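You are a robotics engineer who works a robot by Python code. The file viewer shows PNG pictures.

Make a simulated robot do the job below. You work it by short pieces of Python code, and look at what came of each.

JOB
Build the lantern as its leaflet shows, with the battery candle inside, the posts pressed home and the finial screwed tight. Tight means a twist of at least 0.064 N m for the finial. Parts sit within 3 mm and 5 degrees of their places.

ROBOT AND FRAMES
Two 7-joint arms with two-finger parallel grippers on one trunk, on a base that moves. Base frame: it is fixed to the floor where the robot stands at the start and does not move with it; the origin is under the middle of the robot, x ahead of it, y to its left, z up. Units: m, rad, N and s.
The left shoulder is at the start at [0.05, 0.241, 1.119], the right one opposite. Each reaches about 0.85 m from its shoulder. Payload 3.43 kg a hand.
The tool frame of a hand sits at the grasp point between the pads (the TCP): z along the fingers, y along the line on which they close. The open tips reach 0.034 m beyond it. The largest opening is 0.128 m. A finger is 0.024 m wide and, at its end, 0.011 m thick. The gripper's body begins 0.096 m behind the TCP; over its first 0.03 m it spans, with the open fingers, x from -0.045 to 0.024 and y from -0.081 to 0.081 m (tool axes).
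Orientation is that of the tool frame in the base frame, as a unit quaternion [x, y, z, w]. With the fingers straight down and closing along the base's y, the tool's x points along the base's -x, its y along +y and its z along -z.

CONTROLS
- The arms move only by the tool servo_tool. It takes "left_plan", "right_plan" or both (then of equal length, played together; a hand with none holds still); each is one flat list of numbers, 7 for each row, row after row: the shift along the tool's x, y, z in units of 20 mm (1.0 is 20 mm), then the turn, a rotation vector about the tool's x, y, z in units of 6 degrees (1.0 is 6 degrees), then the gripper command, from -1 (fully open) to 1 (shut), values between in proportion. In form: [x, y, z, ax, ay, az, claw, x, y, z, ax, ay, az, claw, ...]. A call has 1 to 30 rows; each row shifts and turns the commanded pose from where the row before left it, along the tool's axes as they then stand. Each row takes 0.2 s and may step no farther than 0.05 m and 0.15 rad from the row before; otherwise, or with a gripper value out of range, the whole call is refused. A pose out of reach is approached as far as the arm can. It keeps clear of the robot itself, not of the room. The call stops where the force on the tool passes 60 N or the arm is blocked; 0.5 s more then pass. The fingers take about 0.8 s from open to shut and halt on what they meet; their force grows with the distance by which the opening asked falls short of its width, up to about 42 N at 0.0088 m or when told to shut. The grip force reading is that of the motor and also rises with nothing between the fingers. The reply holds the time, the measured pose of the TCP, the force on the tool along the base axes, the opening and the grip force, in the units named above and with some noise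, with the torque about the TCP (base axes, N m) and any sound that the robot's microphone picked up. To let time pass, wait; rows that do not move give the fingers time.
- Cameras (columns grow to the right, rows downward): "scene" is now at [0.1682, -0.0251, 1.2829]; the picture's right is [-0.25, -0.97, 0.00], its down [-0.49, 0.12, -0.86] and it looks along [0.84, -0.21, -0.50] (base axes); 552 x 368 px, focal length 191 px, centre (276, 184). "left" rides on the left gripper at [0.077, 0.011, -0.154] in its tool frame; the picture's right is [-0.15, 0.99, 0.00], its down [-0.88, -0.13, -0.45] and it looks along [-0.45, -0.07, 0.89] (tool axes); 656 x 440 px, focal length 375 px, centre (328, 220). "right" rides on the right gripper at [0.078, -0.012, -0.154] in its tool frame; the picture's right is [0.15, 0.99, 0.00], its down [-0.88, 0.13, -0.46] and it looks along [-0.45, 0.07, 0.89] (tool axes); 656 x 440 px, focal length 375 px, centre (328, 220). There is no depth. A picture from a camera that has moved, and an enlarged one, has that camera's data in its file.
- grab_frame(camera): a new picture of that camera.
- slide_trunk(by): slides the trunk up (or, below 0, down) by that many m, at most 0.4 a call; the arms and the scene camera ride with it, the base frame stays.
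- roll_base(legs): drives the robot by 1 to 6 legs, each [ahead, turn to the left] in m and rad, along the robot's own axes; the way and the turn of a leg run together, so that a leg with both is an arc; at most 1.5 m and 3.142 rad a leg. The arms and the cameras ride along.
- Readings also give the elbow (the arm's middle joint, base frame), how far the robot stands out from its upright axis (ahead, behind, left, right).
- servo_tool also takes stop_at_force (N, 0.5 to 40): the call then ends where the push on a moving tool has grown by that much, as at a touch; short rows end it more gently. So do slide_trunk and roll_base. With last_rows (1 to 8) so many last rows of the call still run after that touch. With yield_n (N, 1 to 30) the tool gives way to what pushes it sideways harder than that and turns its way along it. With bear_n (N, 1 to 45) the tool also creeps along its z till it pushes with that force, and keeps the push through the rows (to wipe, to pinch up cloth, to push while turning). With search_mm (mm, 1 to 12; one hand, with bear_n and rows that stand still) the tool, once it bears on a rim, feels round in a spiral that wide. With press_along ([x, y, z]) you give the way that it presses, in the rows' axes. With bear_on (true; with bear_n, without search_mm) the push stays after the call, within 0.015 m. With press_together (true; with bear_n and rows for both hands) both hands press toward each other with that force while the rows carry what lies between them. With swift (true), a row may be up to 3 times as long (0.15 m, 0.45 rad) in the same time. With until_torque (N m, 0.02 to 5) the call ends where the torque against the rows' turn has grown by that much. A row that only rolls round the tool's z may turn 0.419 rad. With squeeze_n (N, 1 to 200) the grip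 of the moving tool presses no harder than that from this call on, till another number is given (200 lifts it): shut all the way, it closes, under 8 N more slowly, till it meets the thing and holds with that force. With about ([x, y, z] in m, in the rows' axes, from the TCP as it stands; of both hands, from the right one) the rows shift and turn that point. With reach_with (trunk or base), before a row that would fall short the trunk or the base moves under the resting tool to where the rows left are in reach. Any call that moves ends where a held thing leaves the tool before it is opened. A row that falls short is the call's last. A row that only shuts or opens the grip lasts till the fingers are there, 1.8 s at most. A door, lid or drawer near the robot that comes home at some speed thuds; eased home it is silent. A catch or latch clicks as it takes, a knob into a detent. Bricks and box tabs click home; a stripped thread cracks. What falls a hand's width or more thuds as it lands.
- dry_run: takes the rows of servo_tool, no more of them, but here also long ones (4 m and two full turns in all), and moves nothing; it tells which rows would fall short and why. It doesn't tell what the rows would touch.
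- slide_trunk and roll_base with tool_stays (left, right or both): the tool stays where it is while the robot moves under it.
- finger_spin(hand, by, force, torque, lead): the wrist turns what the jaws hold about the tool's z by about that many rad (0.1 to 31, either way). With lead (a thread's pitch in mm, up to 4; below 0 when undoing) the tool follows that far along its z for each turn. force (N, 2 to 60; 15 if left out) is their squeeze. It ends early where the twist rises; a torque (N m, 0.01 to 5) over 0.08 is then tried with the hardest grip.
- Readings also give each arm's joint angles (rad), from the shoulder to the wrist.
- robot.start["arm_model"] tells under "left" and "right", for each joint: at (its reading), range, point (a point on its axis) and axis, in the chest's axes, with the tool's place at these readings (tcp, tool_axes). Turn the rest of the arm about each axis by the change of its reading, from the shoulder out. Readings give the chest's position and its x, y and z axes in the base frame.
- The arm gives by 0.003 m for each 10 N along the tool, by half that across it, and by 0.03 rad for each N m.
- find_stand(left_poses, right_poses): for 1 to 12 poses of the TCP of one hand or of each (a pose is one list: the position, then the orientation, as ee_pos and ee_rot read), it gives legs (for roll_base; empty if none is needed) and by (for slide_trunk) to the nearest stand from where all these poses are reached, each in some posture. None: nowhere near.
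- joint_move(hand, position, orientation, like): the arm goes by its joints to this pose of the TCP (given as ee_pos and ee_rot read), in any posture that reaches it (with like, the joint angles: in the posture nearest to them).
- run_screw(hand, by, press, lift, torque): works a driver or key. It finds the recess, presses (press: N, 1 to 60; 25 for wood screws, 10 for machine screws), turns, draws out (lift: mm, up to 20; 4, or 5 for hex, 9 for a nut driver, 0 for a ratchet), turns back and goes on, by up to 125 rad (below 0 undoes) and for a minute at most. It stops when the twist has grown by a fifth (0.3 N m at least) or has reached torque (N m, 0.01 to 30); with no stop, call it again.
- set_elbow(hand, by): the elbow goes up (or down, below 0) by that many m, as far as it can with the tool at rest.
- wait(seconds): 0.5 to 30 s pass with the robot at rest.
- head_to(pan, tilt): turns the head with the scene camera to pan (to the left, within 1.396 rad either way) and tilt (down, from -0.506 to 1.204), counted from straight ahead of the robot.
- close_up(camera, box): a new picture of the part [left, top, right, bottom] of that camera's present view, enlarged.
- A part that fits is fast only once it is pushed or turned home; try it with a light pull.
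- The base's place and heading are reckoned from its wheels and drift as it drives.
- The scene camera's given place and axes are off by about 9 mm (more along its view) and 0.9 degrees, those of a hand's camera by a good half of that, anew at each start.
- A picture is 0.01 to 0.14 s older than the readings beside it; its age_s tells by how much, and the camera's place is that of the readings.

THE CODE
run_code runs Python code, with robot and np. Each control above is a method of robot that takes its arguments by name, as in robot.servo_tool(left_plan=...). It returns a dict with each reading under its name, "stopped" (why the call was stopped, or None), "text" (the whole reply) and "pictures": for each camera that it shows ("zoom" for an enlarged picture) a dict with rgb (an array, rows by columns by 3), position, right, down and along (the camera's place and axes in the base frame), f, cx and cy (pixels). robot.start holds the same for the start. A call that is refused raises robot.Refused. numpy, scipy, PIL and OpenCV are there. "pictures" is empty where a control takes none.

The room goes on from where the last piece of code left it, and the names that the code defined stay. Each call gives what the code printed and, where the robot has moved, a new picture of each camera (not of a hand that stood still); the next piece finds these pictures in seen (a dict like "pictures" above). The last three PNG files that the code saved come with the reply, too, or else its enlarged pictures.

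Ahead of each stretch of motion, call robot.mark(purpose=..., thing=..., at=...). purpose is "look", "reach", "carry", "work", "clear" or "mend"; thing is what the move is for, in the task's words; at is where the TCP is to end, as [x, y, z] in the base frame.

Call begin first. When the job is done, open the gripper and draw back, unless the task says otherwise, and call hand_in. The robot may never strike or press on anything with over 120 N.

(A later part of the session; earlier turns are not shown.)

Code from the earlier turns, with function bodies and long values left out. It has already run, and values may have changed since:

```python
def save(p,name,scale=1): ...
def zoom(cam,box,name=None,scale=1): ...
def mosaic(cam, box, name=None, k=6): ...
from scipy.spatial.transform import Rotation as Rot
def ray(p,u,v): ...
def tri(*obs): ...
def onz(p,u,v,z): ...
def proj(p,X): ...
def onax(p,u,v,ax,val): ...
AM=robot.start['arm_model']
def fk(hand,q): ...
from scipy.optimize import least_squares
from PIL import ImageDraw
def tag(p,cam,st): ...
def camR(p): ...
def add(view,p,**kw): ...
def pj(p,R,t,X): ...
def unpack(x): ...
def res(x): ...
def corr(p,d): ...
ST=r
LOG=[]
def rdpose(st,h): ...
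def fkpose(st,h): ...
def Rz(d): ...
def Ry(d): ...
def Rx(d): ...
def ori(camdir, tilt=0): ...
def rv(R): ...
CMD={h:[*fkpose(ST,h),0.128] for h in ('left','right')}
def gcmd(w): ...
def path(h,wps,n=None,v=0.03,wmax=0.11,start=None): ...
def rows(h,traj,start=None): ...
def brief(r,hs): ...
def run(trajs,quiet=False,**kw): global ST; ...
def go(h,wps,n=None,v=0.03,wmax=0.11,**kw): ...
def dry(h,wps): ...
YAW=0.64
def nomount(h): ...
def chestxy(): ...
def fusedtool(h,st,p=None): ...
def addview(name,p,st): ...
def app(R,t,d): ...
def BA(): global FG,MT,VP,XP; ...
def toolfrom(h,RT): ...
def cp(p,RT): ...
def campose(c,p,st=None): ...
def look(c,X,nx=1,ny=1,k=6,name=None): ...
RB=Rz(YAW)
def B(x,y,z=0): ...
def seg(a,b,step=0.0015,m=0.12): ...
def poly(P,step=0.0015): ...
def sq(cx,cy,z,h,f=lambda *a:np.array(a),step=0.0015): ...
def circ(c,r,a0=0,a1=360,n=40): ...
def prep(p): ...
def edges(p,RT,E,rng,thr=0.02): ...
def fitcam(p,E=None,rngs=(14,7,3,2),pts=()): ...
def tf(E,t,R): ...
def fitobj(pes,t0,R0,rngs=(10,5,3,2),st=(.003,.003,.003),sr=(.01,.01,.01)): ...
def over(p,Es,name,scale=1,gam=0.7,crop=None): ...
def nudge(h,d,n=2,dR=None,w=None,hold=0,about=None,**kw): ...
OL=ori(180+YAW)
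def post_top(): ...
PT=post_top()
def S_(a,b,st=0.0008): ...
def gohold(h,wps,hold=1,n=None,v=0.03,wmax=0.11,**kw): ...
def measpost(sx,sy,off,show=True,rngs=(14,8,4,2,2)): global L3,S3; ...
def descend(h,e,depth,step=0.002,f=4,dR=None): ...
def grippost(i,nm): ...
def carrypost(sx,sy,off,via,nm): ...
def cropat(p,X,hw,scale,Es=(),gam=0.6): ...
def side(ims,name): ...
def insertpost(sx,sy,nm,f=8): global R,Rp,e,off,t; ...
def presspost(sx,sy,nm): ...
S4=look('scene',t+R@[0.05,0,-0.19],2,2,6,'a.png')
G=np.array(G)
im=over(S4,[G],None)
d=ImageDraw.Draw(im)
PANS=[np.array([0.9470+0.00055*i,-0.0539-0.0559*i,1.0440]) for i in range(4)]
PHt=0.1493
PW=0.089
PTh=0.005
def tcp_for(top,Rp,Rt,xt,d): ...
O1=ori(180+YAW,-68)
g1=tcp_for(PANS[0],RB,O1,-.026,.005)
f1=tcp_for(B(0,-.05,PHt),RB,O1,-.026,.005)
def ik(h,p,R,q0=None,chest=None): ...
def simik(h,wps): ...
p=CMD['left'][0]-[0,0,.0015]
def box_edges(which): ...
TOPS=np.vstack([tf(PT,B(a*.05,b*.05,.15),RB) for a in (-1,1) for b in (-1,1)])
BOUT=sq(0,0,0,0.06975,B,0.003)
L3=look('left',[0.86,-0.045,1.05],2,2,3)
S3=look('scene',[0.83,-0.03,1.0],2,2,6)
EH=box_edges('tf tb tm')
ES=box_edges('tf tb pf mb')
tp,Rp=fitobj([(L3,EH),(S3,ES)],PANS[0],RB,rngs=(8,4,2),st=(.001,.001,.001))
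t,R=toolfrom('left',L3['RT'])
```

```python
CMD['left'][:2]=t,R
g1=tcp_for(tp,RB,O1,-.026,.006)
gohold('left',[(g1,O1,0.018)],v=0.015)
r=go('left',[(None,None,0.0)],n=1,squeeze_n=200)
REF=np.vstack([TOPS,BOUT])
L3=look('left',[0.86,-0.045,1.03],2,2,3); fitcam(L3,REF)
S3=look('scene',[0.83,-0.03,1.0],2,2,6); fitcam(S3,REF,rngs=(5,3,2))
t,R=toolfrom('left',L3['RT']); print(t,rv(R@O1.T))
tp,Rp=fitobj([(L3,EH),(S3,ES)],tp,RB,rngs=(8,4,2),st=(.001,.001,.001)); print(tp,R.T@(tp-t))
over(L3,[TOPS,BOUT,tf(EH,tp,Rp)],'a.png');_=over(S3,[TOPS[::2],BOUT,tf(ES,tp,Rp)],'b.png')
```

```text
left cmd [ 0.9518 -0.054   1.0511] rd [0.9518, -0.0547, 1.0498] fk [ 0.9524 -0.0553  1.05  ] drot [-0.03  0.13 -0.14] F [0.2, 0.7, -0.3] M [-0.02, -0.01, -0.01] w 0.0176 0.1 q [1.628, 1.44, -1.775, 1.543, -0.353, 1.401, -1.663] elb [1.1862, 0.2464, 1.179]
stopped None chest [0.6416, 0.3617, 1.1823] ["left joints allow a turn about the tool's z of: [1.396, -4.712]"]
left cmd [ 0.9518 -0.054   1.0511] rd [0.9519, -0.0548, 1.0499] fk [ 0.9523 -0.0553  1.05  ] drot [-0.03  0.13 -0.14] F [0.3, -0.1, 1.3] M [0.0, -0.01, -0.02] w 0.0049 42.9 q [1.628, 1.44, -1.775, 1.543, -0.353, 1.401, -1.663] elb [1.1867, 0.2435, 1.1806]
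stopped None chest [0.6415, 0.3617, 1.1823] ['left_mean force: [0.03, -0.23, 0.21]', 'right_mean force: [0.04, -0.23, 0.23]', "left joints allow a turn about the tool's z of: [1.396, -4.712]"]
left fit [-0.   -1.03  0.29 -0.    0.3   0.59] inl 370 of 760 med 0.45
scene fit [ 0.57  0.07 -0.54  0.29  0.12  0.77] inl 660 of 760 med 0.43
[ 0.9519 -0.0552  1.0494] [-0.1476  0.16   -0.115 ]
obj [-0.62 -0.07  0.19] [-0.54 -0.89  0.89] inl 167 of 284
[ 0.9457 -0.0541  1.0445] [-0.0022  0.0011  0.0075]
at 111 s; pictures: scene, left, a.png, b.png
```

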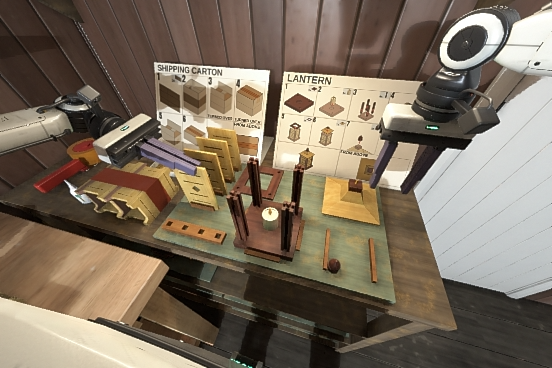

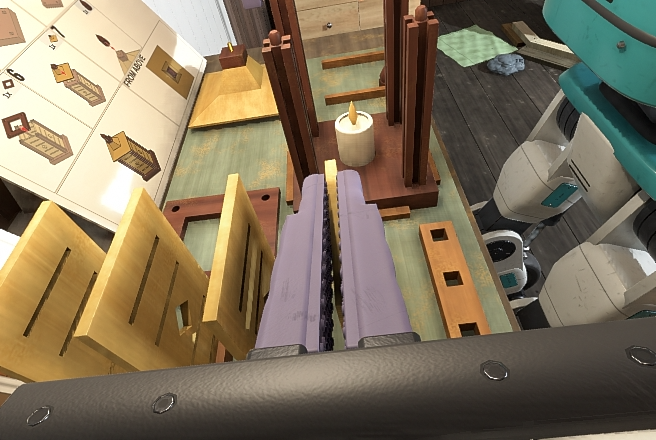

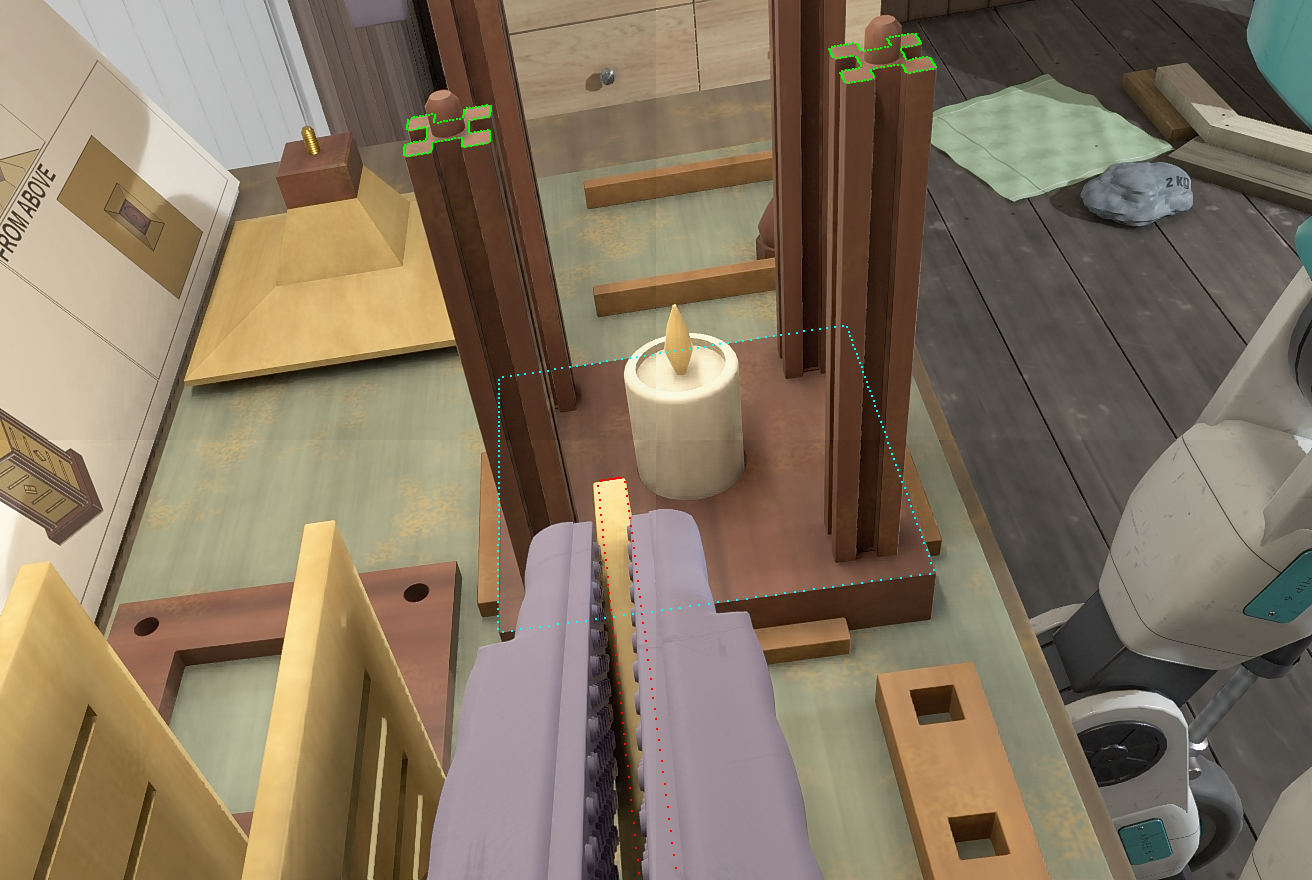

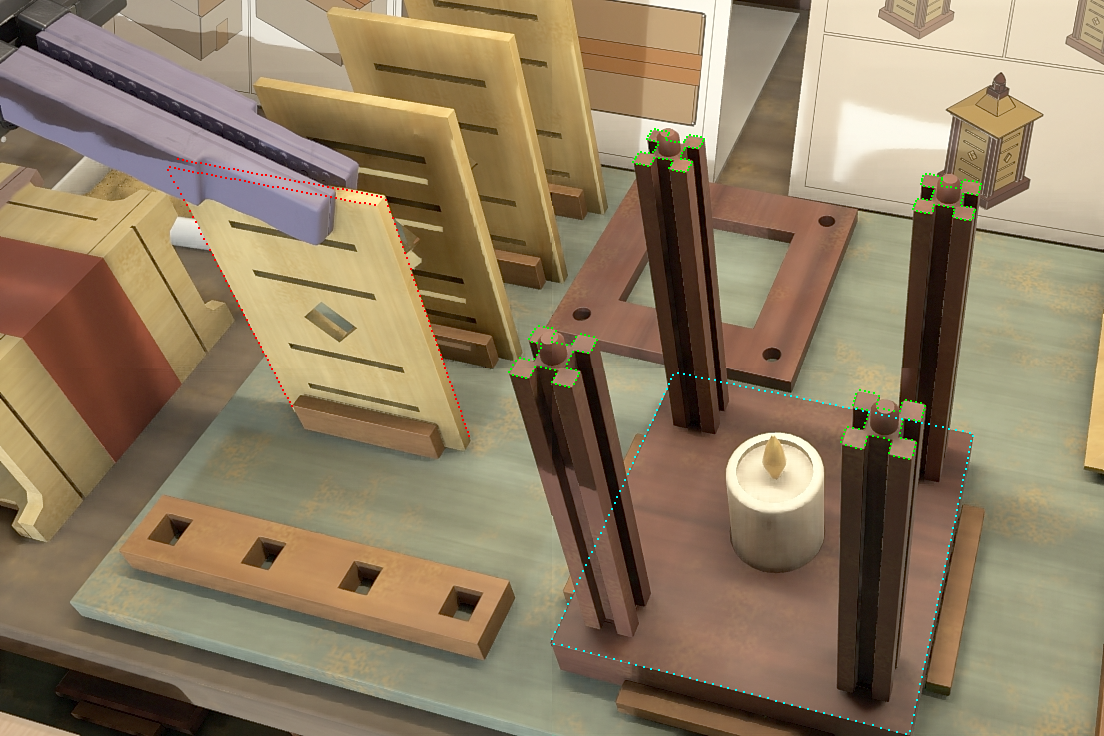

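```python
offP=R.T@(np.array([0.9463,t[1],1.0443])-t); RinP=O1.T@RB
CMD['left'][0]=(CMD['left'][0]+t)/2
f1=B(0,-.05,PHt)-O1@offP
robot.mark(purpose='carry',thing='first panel',at=list(f1))
p=CMD['left'][0]
gohold('left',[(p+[0,0,.03],None,None),([p[0]-.03,-.054,f1[2]+.145],None,None),([p[0]-.08,-.056,f1[2]+.172],None,None),(f1+[0.025,.012,.168],None,None),(f1+[0,0,.162],None,None)],v=0.025)
S3=look('scene',B(0,-.03,.17),2,2,6); fitcam(S3,REF,rngs=(5,3,2))
t,R=fusedtool('left',ST); t=t+[0.0003,0,-.001]
ES=box_edges('bf pf mb')
tp,Rp=fitobj([(S3,ES)],t+R@offP,R@RinP,rngs=(8,4,2),st=(.001,.0005,.001),sr=(.005,.005,.003)); print(tp,R.T@(tp-t),rv(Rp@RB.T),(tp+Rp@[0,0,-PHt]-B(0,-.05,.15))*1000)
_=over(S3,[TOPS[::2],BOUT,tf(ES,tp,Rp)],'b.png')
```

```text
left cmd [ 0.7525 -0.0857  1.2331] rd [0.7509, -0.0836, 1.2355] fk [ 0.7512 -0.0829  1.235 ] drot [-0.12  0.16 -0.08] F [0.0, 0.5, -0.2] M [0.01, 0.02, 0.02] w 0.0049 41.7 q [1.993, 1.072, -1.656, 1.735, -0.377, 1.052, -1.011] elb [1.1449, 0.1533, 1.2486]
stopped None chest [0.6412, 0.3626, 1.178] ["left joints allow a turn about the tool's z of: [2.269, -4.538]"]
scene fit [ 0.81  0.19 -0.97  0.13  0.07  1.02] inl 557 of 760 med 0.48
obj [-0.04 -0.57 -0.8 ] [-0.06 -0.16 -0.08] inl 118 of 142
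[ 0.7457 -0.084   1.2284] [-0.0034 -0.0005  0.0074] [-0.1255  0.037  -0.2333] [-1.3631  1.3789 12.3588]
at 114 s; pictures: scene, left, b.png
```

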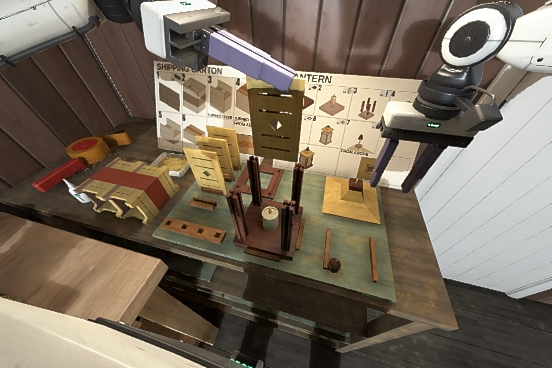

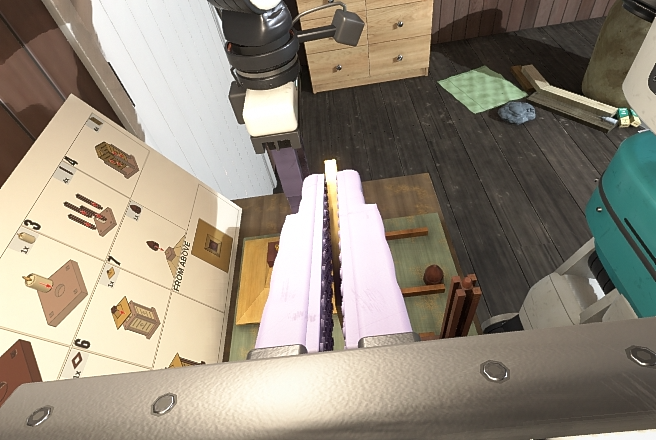

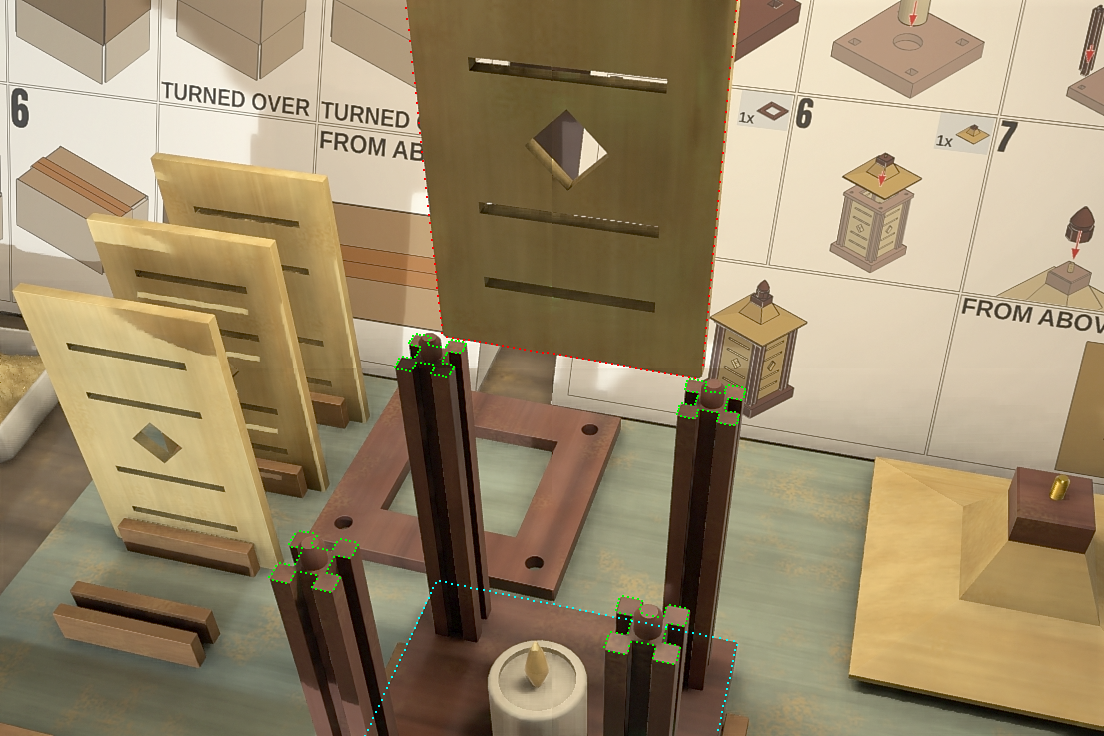

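```python
ROOFE=np.vstack([poly([XP['r_mp'],XP['r_pp'],XP['r_pm'],XP['r_mm']],.003),poly([XP['k_mp'],XP['k_pp'],XP['k_pm'],XP['k_mm']],.002)])
def topsof(*ab): return np.vstack([tf(PT,B(a*.05,b*.05,.15),RB) for a,b in ab])
L3=look('left',[0.62,-0.06,1.0],2,2,4); fitcam(L3,np.vstack([topsof((-1,1)),ROOFE]))
t,R=toolfrom('left',L3['RT']); print(t,rv(R@O1.T),(t+R@offP+R@RinP@[0,0,-PHt]-B(0,-.05,.15))*1000)
S3=look('scene',B(0,-.03,.2),2,3,6); fitcam(S3,REF,rngs=(5,3,2))
ES=box_edges('bf pf mb tb'); EH=box_edges('tm tf tb'); EH=EH[EH[:,0]<-.031]
tp,Rp=fitobj([(S3,ES),(L3,EH)],t+R@offP,R@RinP,rngs=(8,4,2),st=(.001,.0005,.001),sr=(.005,.005,.003)); print(tp,R.T@(tp-t),rv(Rp@RB.T),(tp+Rp@[0,0,-PHt]-B(0,-.05,.15))*1000)
_=over(L3,[TOPS[::2],ROOFE,tf(EH,tp,Rp)],'a.png')
```

```text
left fit [-0.82  1.18 -1.68  0.17  0.62  4.1 ] inl 229 of 396 med 0.49
[ 0.7492 -0.0836  1.2317] [ 0.0566  0.1111 -0.0881] [-3.5901  2.2401 10.6018]
scene fit [ 0.58 -0.16 -0.91  0.25  0.12  1.14] inl 555 of 760 med 0.47
obj [ 1.81 -0.49  1.51] [-0.19 -0.22 -0.05] inl 154 of 208
[ 0.7455 -0.0841  1.2281] [-0.0019 -0.0004  0.0048] [-0.1303 -0.1043 -0.1344] [-1.2145  1.2597 12.11  ]
at 114 s; pictures: a.png
```

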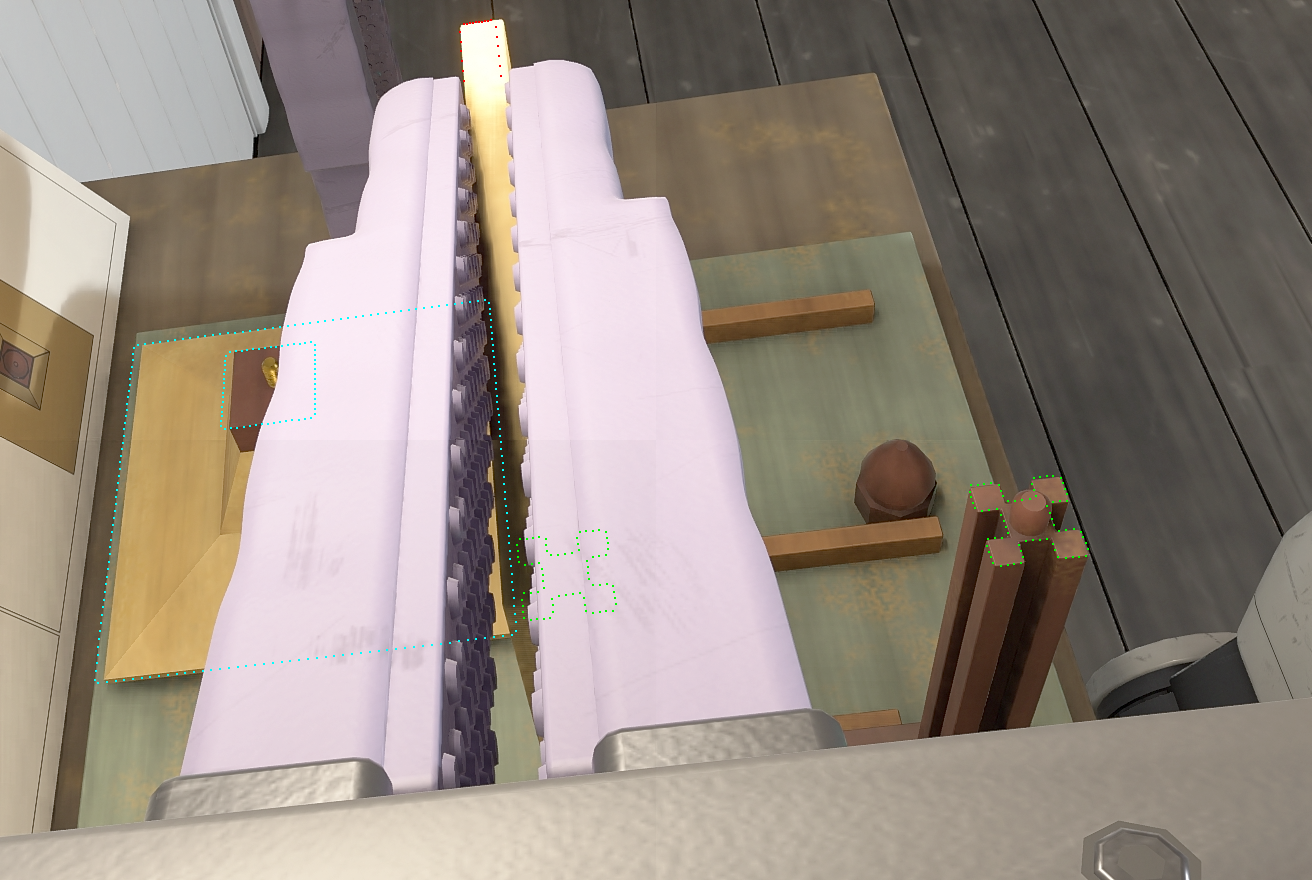

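```python
r=nudge('left',[0.0014,-0.0017,-0.0085],n=3,hold=1,stop_at_force=4)
def measpanel_s(tgt,tp0,Rp0,E,lookat,R_ref):
    global S3
    S3=look('scene',lookat,2,2,6); fitcam(S3,REF,rngs=(5,3,2))
    tp,Rp=fitobj([(S3,E)],tp0,Rp0,rngs=(6,3,2),st=(.001,.001,.001),sr=(.003,.003,.003))
    e=tp+Rp@[0,0,-PHt]-tgt; print(tp,rv(Rp@R_ref.T),'foot err',e*1000); return tp,Rp,e
ES=box_edges('bf pf mb')
tp,Rp,e=measpanel_s(B(0,-.05,.15),tp+[0.0014,-0.0014,-0.0085],Rp,ES,B(0,-.03,.17),RB)
side([cropat(S3,B(.047,-.05,.152),50,6,[tf(ES,tp,Rp)]),cropat(S3,B(-.047,-.05,.152),50,6,[tf(ES,tp,Rp)])],'a.png')
```

```text
left cmd [ 0.7539 -0.0874  1.2246] rd [0.753, -0.0849, 1.2247] fk [ 0.7528 -0.0839  1.2246] drot [ 0.05  0.15 -0.18] F [-0.4, -0.5, -0.5] M [0.0, -0.03, 0.0] w 0.0049 42.1 q [1.97, 1.08, -1.658, 1.742, -0.38, 1.047, -1.031] elb [1.1436, 0.1545, 1.2379]
stopped None chest [0.6412, 0.3626, 1.178] ["left joints allow a turn about the tool's z of: [2.269, -4.538]"]
scene fit [ 0.85  0.2  -0.92  0.23  0.09  0.98] inl 519 of 760 med 0.46
obj [ 1.16 -0.56 -2.18] [ 0.03  0.08 -0.03] inl 123 of 142
[ 0.748  -0.0861  1.2174] [-0.1018 -0.0229 -0.1678] foot err [ 1.1304 -0.6272  1.4287]
at 116 s; pictures: scene, left, a.png
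```

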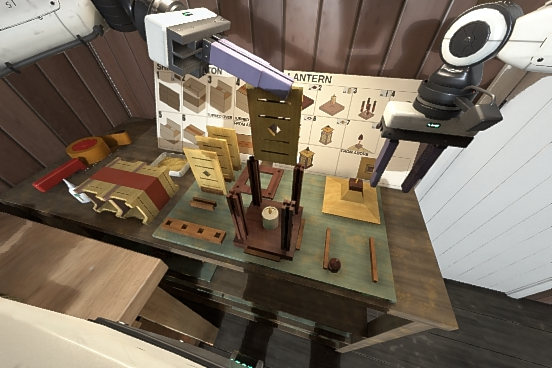

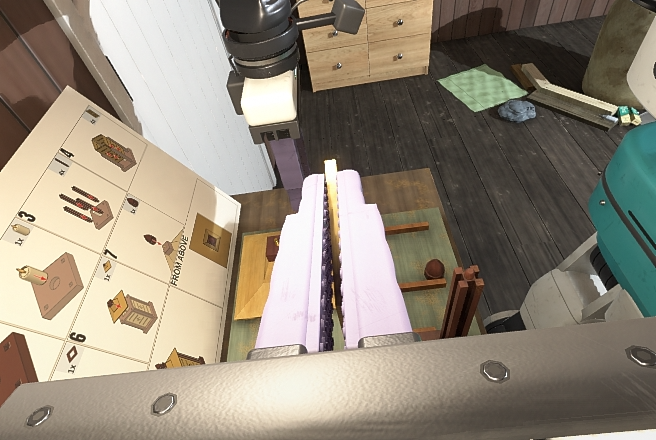

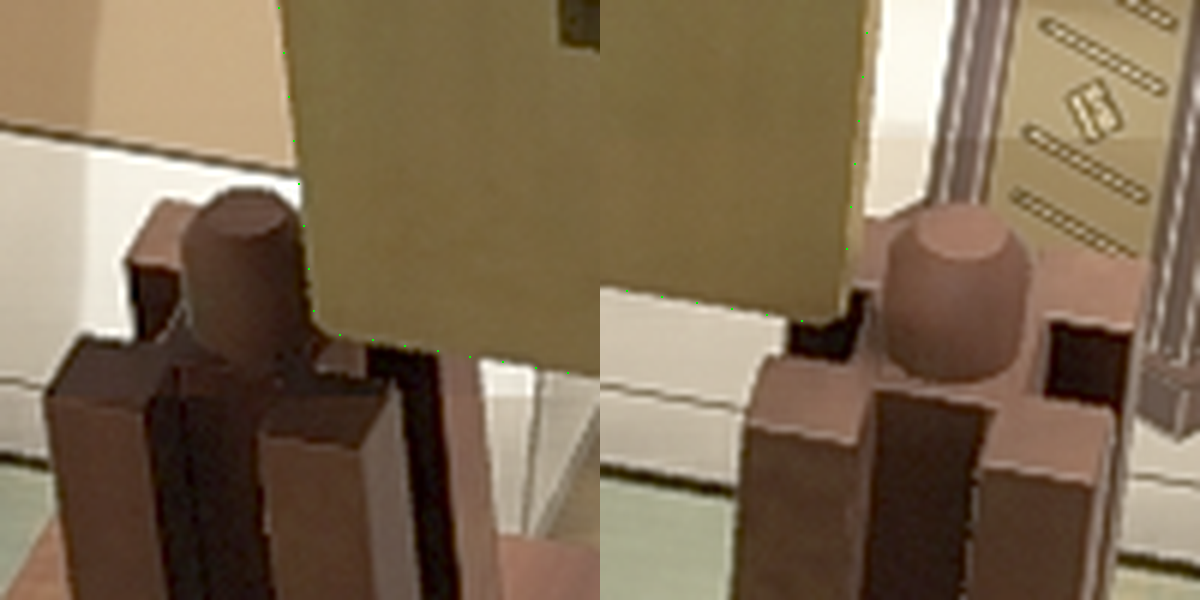

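```python
p,R_,w=CMD['left']; p=p+[-0.0008,0.0001,0]
tr=[(p,R_,w)]+[(p+[0,0,-z],R_,w) for z in (.001,.003,.006,.010,.015,.02,.025,.03)]
r=run({'left':tr},stop_at_force=5)
```

```text
left cmd [ 0.7542 -0.0844  1.2216] rd [0.7542, -0.0849, 1.2215] fk [ 0.7542 -0.0844  1.2216] drot [0. 0. 0.] F [0.1, 0.5, -0.8] M [0.0, 0.03, 0.0] w 0.0049 41.9 q [1.958, 1.086, -1.653, 1.745, -0.382, 1.045, -1.04] elb [1.1438, 0.153, 1.2378]
stopped stopped in row 6 (left hand): the force on the tool changed by as much as was asked; the commanded pose now lies on the row's line, as far along as the tool got chest [0.6412, 0.3626, 1.178] ["left joints allow a turn about the tool's z of: [2.269, -4.538]", "stopped in row 6 (left hand): the force on the tool changed by as much as was asked; the commanded pose now lies on the row's line, as far along as the tool got"]
at 117 s; pictures: scene, left
```

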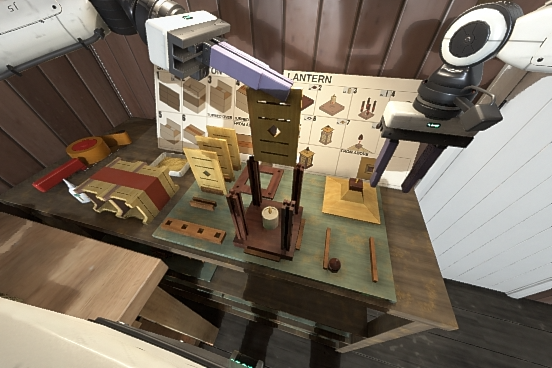

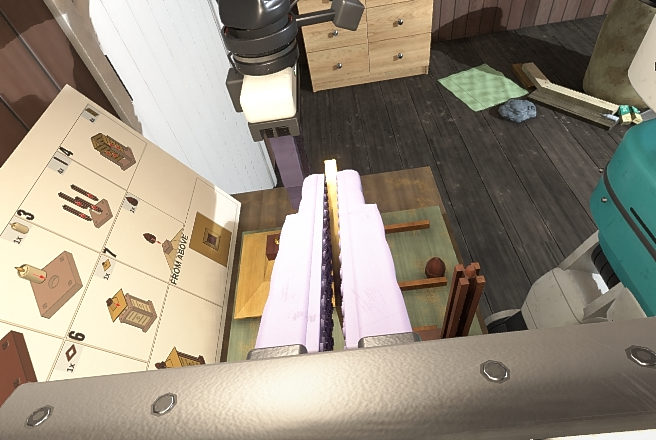

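```python
tp,Rp,e=measpanel_s(B(0,-.05,.15),tp+[0.0,0,-0.002],Rp,ES,B(0,-.03,.17),RB)
side([cropat(S3,B(.047,-.05,.152),40,8,gam=.5),cropat(S3,B(-.047,-.05,.152),40,8,gam=.5)],'a.png')
for l in LOG[-3:]:
    print(fkpose(l[1],'left')[0],l[1]['left_ee_pos'],rv(fkpose(l[1],'left')[1]@O1.T),rv(rdpose(l[1],'left')[1]@O1.T))
```

```text
scene fit [ 0.55  0.08 -0.83  0.16  0.02  1.1 ] inl 527 of 760 med 0.45
obj [ 0.83 -0.46 -1.34] [-0.    0.11 -0.04] inl 127 of 142
[ 0.7489 -0.0865  1.2141] [-0.1041  0.0842 -0.2044] foot err [ 1.6768 -1.0943 -1.907 ]
[ 0.7512 -0.0829  1.235 ] [0.7509, -0.0836, 1.2355] [-0.1245  0.1571 -0.0823] [ 0.0009  0.2381 -0.2269]
[ 0.7528 -0.0839  1.2246] [0.753, -0.0849, 1.2247] [ 0.0532  0.1492 -0.1779] [ 0.0009  0.2381 -0.2269]
[ 0.7542 -0.0844  1.2216] [0.7542, -0.0849, 1.2215] [-0.0902  0.3128 -0.1492] [-0.1891  0.2371 -0.0988]
at 117 s; pictures: a.png
```

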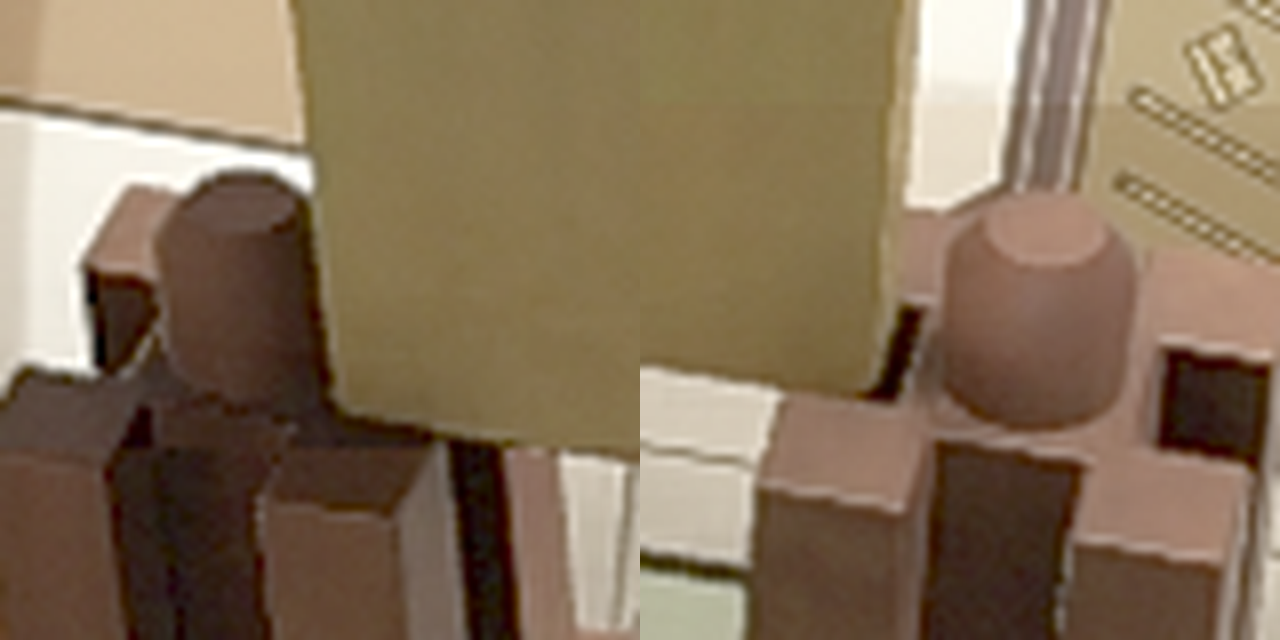

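```python
CMD['left'][1]=O1
r=nudge('left',[-0.0013,-0.0002,0.0003],n=1,hold=1)
tp,Rp,e=measpanel_s(B(0,-.05,.15),tp+[-0.0013,0,0],Rp,ES,B(0,-.03,.17),RB)
side([cropat(S3,B(.047,-.05,.152),40,8,gam=.5),cropat(S3,B(-.047,-.05,.152),40,8,gam=.5)],'a.png')
```

```text
left cmd [ 0.7529 -0.0846  1.2219] rd [0.7521, -0.084, 1.2227] fk [ 0.7529 -0.0841  1.2218] drot [-0.2  -0.21 -0.08] F [0.2, 0.2, 1.2] M [-0.09, -0.05, 0.02] w 0.0049 42.4 q [1.965, 1.082, -1.655, 1.747, -0.391, 1.044, -1.03] elb [1.1438, 0.1549, 1.2363]
stopped None chest [0.6412, 0.3626, 1.178] ["left joints allow a turn about the tool's z of: [2.269, -4.538]"]
scene fit [ 0.79  0.08 -1.07  0.12  0.07  1.  ] inl 532 of 760 med 0.46
obj [0.47 0.31 0.4 ] [ 0.08 -0.24  0.03] inl 126 of 142
[ 0.748  -0.0862  1.2145] [-0.0271 -0.1536 -0.178 ] foot err [ 1.4631 -0.587  -1.5073]
at 118 s; pictures: scene, a.png
```

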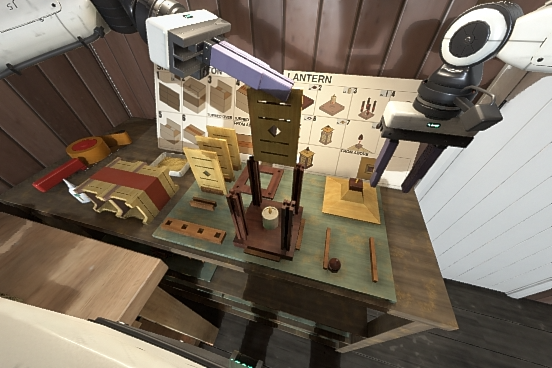

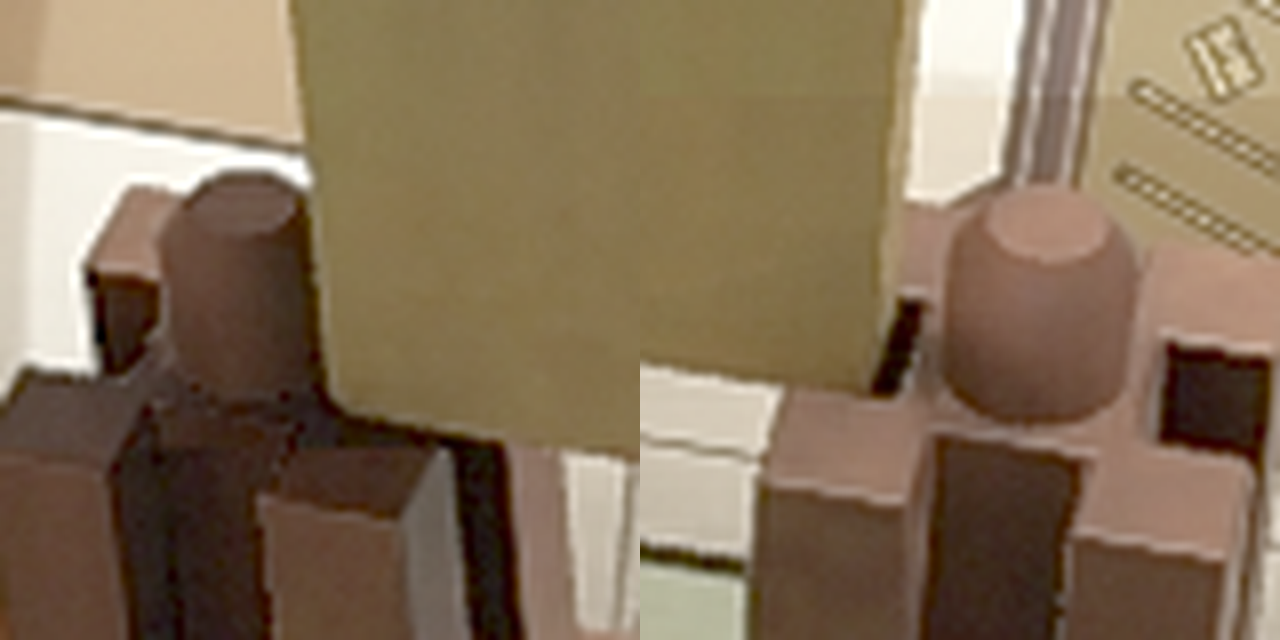

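```python
r=nudge('left',[-0.0005,-0.0002,0.0013],n=1,hold=1)
tp,Rp,e=measpanel_s(B(0,-.05,.15),tp+[-0.001,0,0.001],Rp,ES,B(0,-.03,.17),RB)
side([cropat(S3,B(.047,-.05,.152),40,8,gam=.5),cropat(S3,B(-.047,-.05,.152),40,8,gam=.5)],'a.png')
```

```text
left cmd [ 0.7524 -0.0848  1.2232] rd [0.7521, -0.0835, 1.2229] fk [ 0.7515 -0.0832  1.2236] drot [-0.08 -0.13 -0.17] F [0.2, -0.4, -0.6] M [0.02, -0.01, 0.0] w 0.0049 42.2 q [1.967, 1.079, -1.653, 1.747, -0.389, 1.044, -1.025] elb [1.1425, 0.1528, 1.2407]
stopped None chest [0.6412, 0.3627, 1.178] ["left joints allow a turn about the tool's z of: [2.269, -4.538]"]
scene fit [ 0.8  -0.01 -1.09  0.2   0.06  1.5 ] inl 498 of 760 med 0.47
obj [-1.04  0.89 -0.04] [ 0.09 -0.08  0.01] inl 121 of 142
[ 0.746  -0.0853  1.2155] [ 0.06   -0.2369 -0.1646] foot err [-0.3573  0.5296 -0.5435]
at 118 s; pictures: scene, a.png
```

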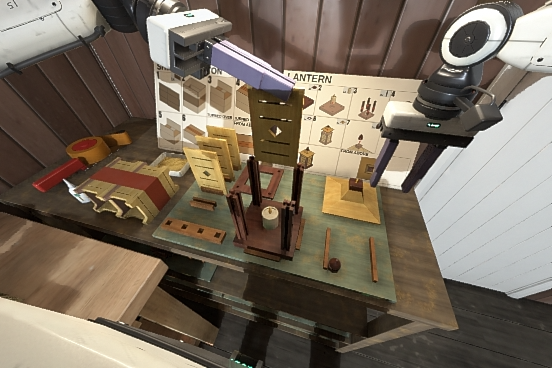

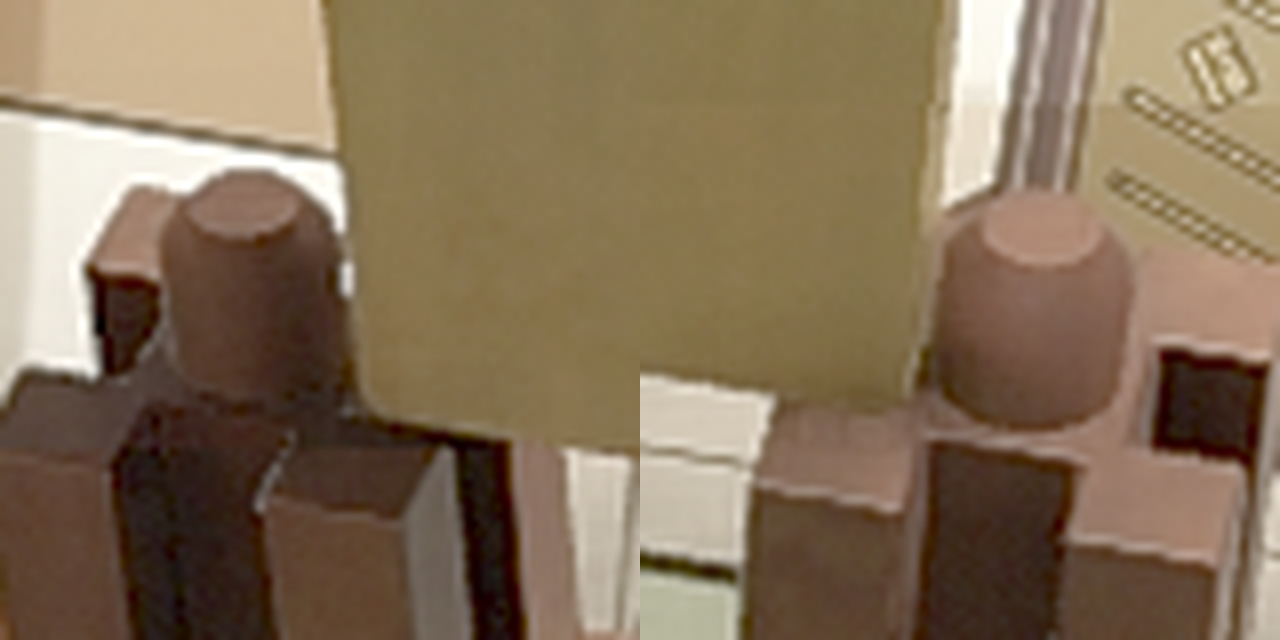

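```python
p,R_,w=CMD['left']; p=p+[0.0005,-0.0014,0]
tr=[(p,R_,w)]+[(p+[0,0,-z],R_,w) for z in (.001,.002,.003,.004,.005,.006)]
r=run({'left':tr},stop_at_force=4)
dz=fkpose(r,'left')[0][2]-1.2236
tp,Rp,e=measpanel_s(B(0,-.05,.15),tp+[0.0005,-.001,dz],Rp,ES,B(0,-.03,.17),RB)
side([cropat(S3,B(.047,-.05,.152),40,8,gam=.5),cropat(S3,B(-.047,-.05,.152),40,8,gam=.5)],'a.png')
```

```text
left cmd [ 0.7529 -0.0862  1.2172] rd [0.7529, -0.0864, 1.2168] fk [ 0.7523 -0.0853  1.2183] drot [-0.08 -0.12 -0.17] F [-0.7, -0.1, 0.0] M [0.0, 0.02, 0.03] w 0.0049 42.2 q [1.953, 1.08, -1.653, 1.745, -0.391, 1.042, -1.038] elb [1.1425, 0.1521, 1.2362]
stopped None chest [0.6412, 0.3627, 1.178] ["left joints allow a turn about the tool's z of: [2.094, -4.538]"]
scene fit [ 0.76 -0.07 -1.02  0.33  0.08  1.06] inl 512 of 760 med 0.47
obj [ 0.89 -1.07  0.26] [ 0.   -0.02  0.01] inl 127 of 142
[ 0.7474 -0.0874  1.2104] [ 0.0618 -0.2609 -0.153 ] foot err [ 1.0981 -1.5309 -5.608 ]
at 120 s; pictures: scene, left, a.png
```

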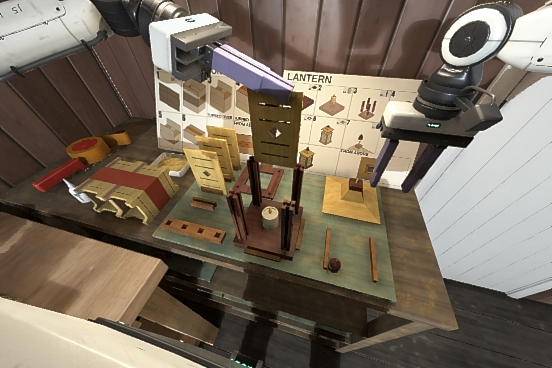

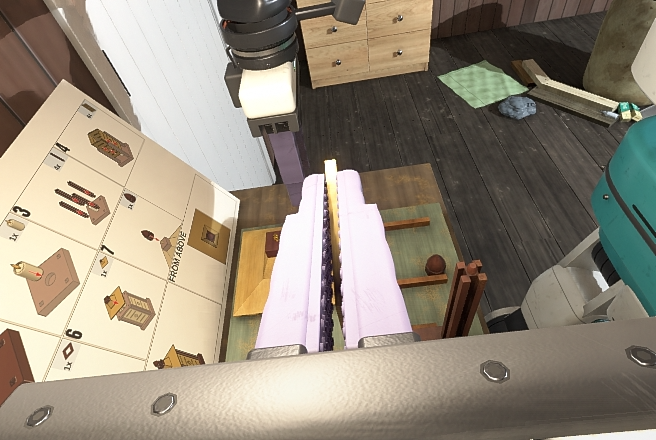

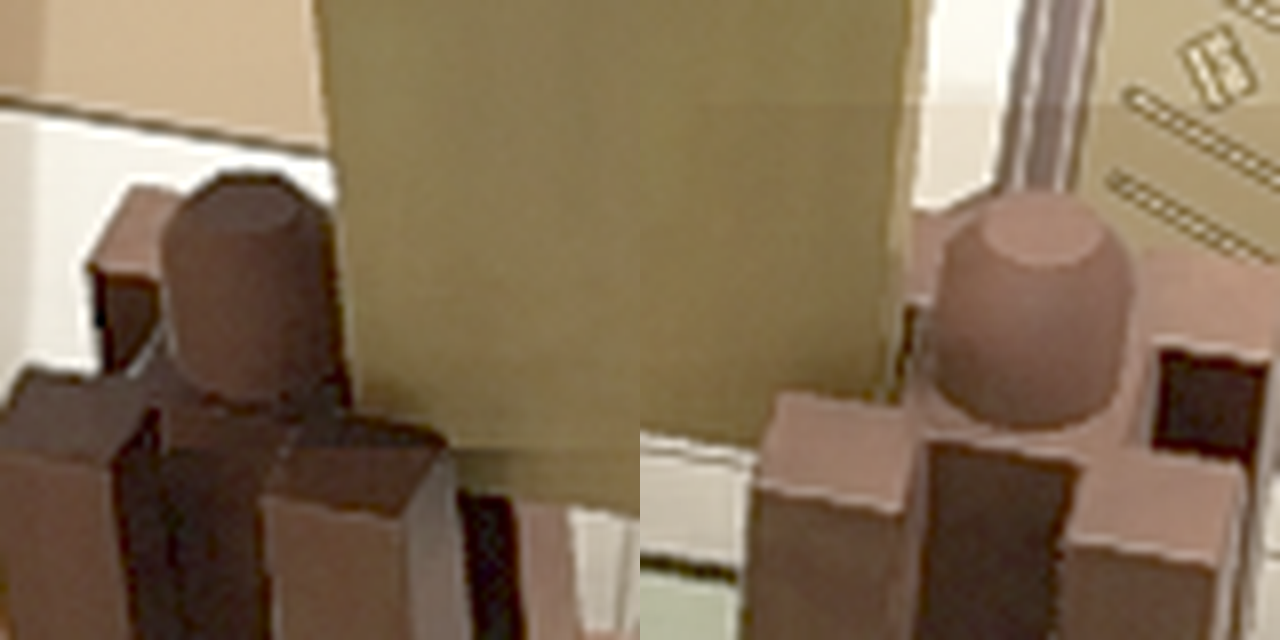

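```python
PW=0.0885
p,R_,w=CMD['left']
r=go('left',[(p+[0.0003,0,-.03],Ry(0.15)@R_,None),(p+[0.0003,0,-.149],None,None)],v=0.015,stop_at_force=8)
S3=look('scene',B(0,-.03,.1),2,2,6); fitcam(S3,REF,rngs=(5,3,2))
_=over(S3,[tf(box_edges('tf bf'),B(0,-.05,PHt),RB)],'a.png')
```

```text
left cmd [ 0.7517 -0.0868  1.072 ] rd [0.7524, -0.0864, 1.072] fk [ 0.7517 -0.0868  1.072 ] drot [0. 0. 0.] F [-0.4, 0.5, 0.5] M [0.01, 0.08, 0.02] w 0.0049 41.5 q [1.637, 1.133, -1.712, 1.831, -0.424, 0.873, -1.356] elb [1.1523, 0.1551, 1.1855]
stopped stopped in row 12 (left hand): the force on the tool changed by as much as was asked; the commanded pose now lies on the row's line, as far along as the tool got chest [0.6399, 0.362, 1.1785] ["left joints allow a turn about the tool's z of: [1.92, -4.887]", "stopped in row 12 (left hand): the force on the tool changed by as much as was asked; the commanded pose now lies on the row's line, as far along as the tool got"]
scene fit [ 0.5   1.36  1.74 -0.62  0.54  0.41] inl 502 of 760 med 0.48
at 127 s; pictures: scene, left, a.png
```

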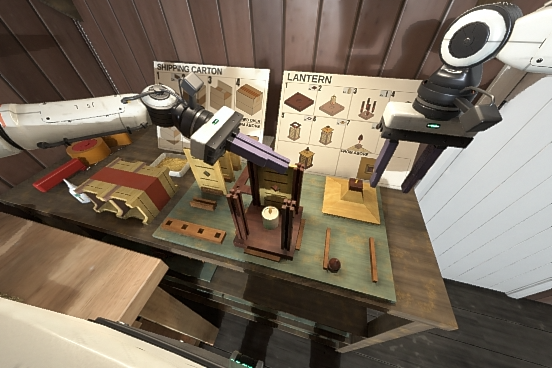

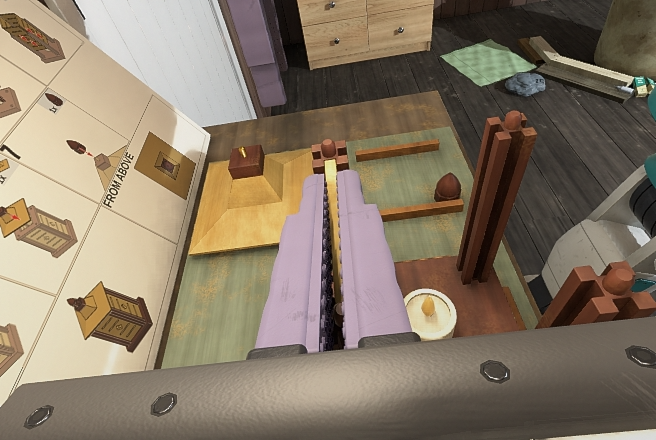

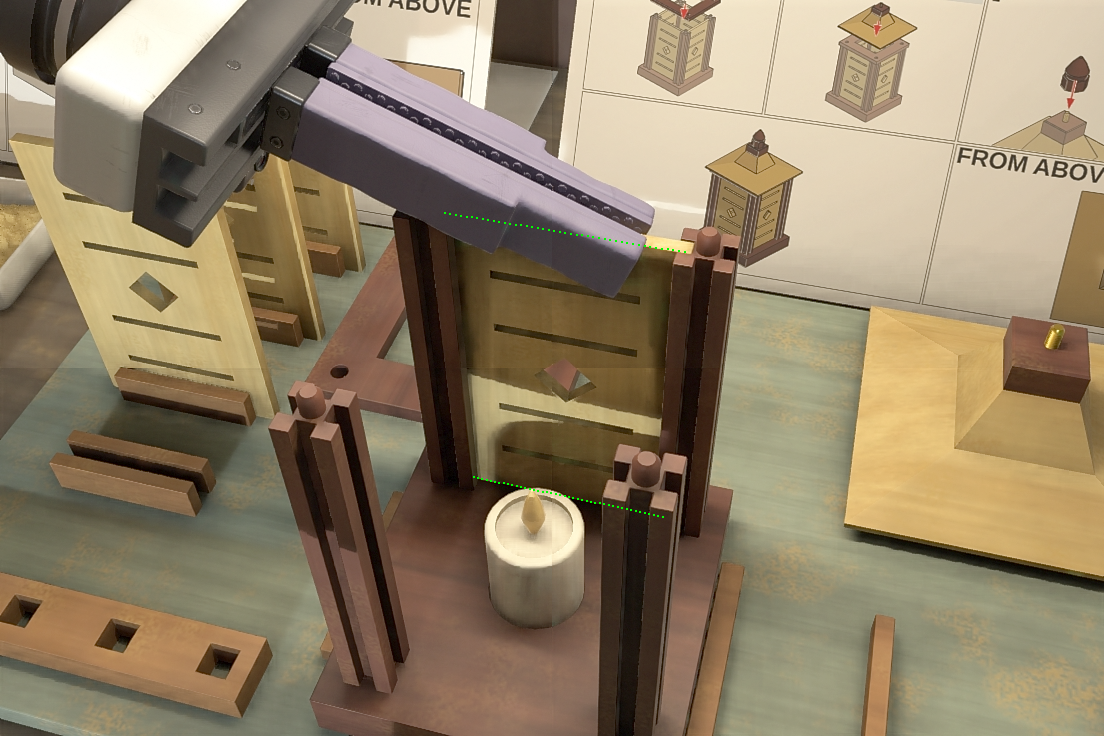

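```python
RS=Rz(YAW-90)
for tl_ in (12,22,30):
  for i,sx in ((1,1),(2,-1)):
    Oa,Ob=ori(180+YAW,tl_),ori(90+YAW,tl_)
    g=tcp_for(PANS[i],RB,Oa,-.005,.025); f=tcp_for(B(sx*.05,0,PHt),RS,Ob,-.005,.025)
    print(tl_,i,g,f,dry('left',[(CMD['left'][0]+[.02,0,.05],None,.03),(g+[0,0,.05],Oa,.025),(g,None,None),(g+[0,0,.03],None,None),([0.92,0.0,g[2]+.04],None,None),([0.87,0,f[2]+.175],ori(110,tl_),None),(f+[0,0,.165],Ob,None),(f,None,None)]))
    simik('left',[(g,Oa),([0.92,0.0,g[2]+.04],None),(f+[0,0,.165],Ob)])
```

```text
12 1 [ 0.9355 -0.1099  1.0523] [ 0.7963 -0.0231  1.0743] every row is in reach
[ 0.935 -0.11   1.052] [ 2.22  0.78 -2.14  1.7  -1.28  1.6  -0.77] 0.0 elb [1.084 0.115 1.311] wr [ 0.886 -0.111  1.283]
[0.92  0.    1.092] [ 2.44  0.94 -2.09  2.09 -1.15  1.72 -0.54] 0.0 elb [1.118 0.17  1.323] wr [ 0.871 -0.001  1.323]
[ 0.796 -0.023  1.239] [ 2.4   0.68 -1.62  1.78 -1.02  1.8  -1.96] 0.0 elb [1.056 0.134 1.366] wr [0.796 0.026 1.47 ]
12 2 [ 0.936  -0.1658  1.0523] [ 0.6963 -0.0242  1.0743] every row is in reach
[ 0.936 -0.166  1.052] [ 2.18  0.63 -2.21  1.43 -1.22  1.54 -0.92] 0.0 elb [1.046 0.086 1.319] wr [ 0.887 -0.166  1.283]
[0.92  0.    1.092] [ 2.52  0.91 -2.18  2.09 -1.13  1.67 -0.57] 0.0 elb [1.113 0.177 1.337] wr [ 0.871 -0.001  1.323]
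[ 0.696 -0.024  1.239] [ 2.41  0.38 -1.63  1.63 -0.97  1.71 -1.84] 0.0 elb [0.975 0.11  1.398] wr [0.696 0.025 1.47 ]
22 1 [ 0.9298 -0.11    1.0505] [ 0.7962 -0.0174  1.0725] every row is in reach
[ 0.93  -0.11   1.051] [ 2.25  0.64 -2.22  1.71 -1.3   1.62 -0.69] 0.0 elb [1.049 0.098 1.332] wr [ 0.841 -0.111  1.269]
[0.92  0.    1.091] [ 2.48  0.78 -2.18  2.1  -1.17  1.72 -0.48] 0.0 elb [1.085 0.155 1.355] wr [ 0.832 -0.001  1.309]
[ 0.796 -0.017  1.238] [ 2.51  0.73 -1.67  1.95 -1.09  1.68 -1.89] 0.0 elb [1.07  0.161 1.375] wr [0.795 0.071 1.456]
22 2 [ 0.9304 -0.1659  1.0505] [ 0.6962 -0.0185  1.0725] every row is in reach
[ 0.93  -0.166  1.051] [ 2.2   0.5  -2.28  1.44 -1.26  1.57 -0.85] 0.0 elb [1.012 0.073 1.332] wr [ 0.842 -0.167  1.269]
[0.92  0.    1.091] [ 2.55  0.75 -2.26  2.1  -1.14  1.67 -0.51] 0.0 elb [1.077 0.162 1.369] wr [ 0.832 -0.001  1.309]
[ 0.696 -0.019  1.238] [ 2.51  0.42 -1.66  1.8  -1.05  1.6  -1.75] 0.0 elb [0.986 0.133 1.412] wr [0.695 0.07  1.456]
30 1 [ 0.9256 -0.11    1.0484] [ 0.7962 -0.0131  1.0704] every row is in reach
[ 0.926 -0.11   1.048] [ 2.26  0.52 -2.29  1.7  -1.31  1.64 -0.64] 0.0 elb [1.017 0.084 1.345] wr [ 0.808 -0.111  1.253]
[0.92  0.    1.088] [ 2.5   0.65 -2.24  2.1  -1.17  1.73 -0.43] 0.0 elb [1.053 0.142 1.376] wr [ 0.802 -0.001  1.293]
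[ 0.796 -0.013  1.235] [ 2.6   0.77 -1.71  2.09 -1.16  1.6  -1.82] 0.0 elb [1.079 0.181 1.38 ] wr [0.795 0.105 1.44 ]
30 2 [ 0.9261 -0.1659  1.0484] [ 0.6962 -0.0143  1.0704] every row is in reach
[ 0.926 -0.166  1.048] [ 2.19  0.4  -2.34  1.43 -1.29  1.6  -0.8 ] 0.0 elb [0.983 0.062 1.337] wr [ 0.808 -0.167  1.253]
[0.92  0.    1.088] [ 2.55  0.61 -2.3   2.1  -1.14  1.68 -0.46] 0.0 elb [1.045 0.149 1.388] wr [ 0.802 -0.001  1.293]
[ 0.696 -0.014  1.235] [ 2.58  0.44 -1.69  1.93 -1.13  1.52 -1.67] 0.0 elb [0.991 0.15  1.422] wr [0.695 0.104 1.44 ]
at 127 s; pictures: scene
```

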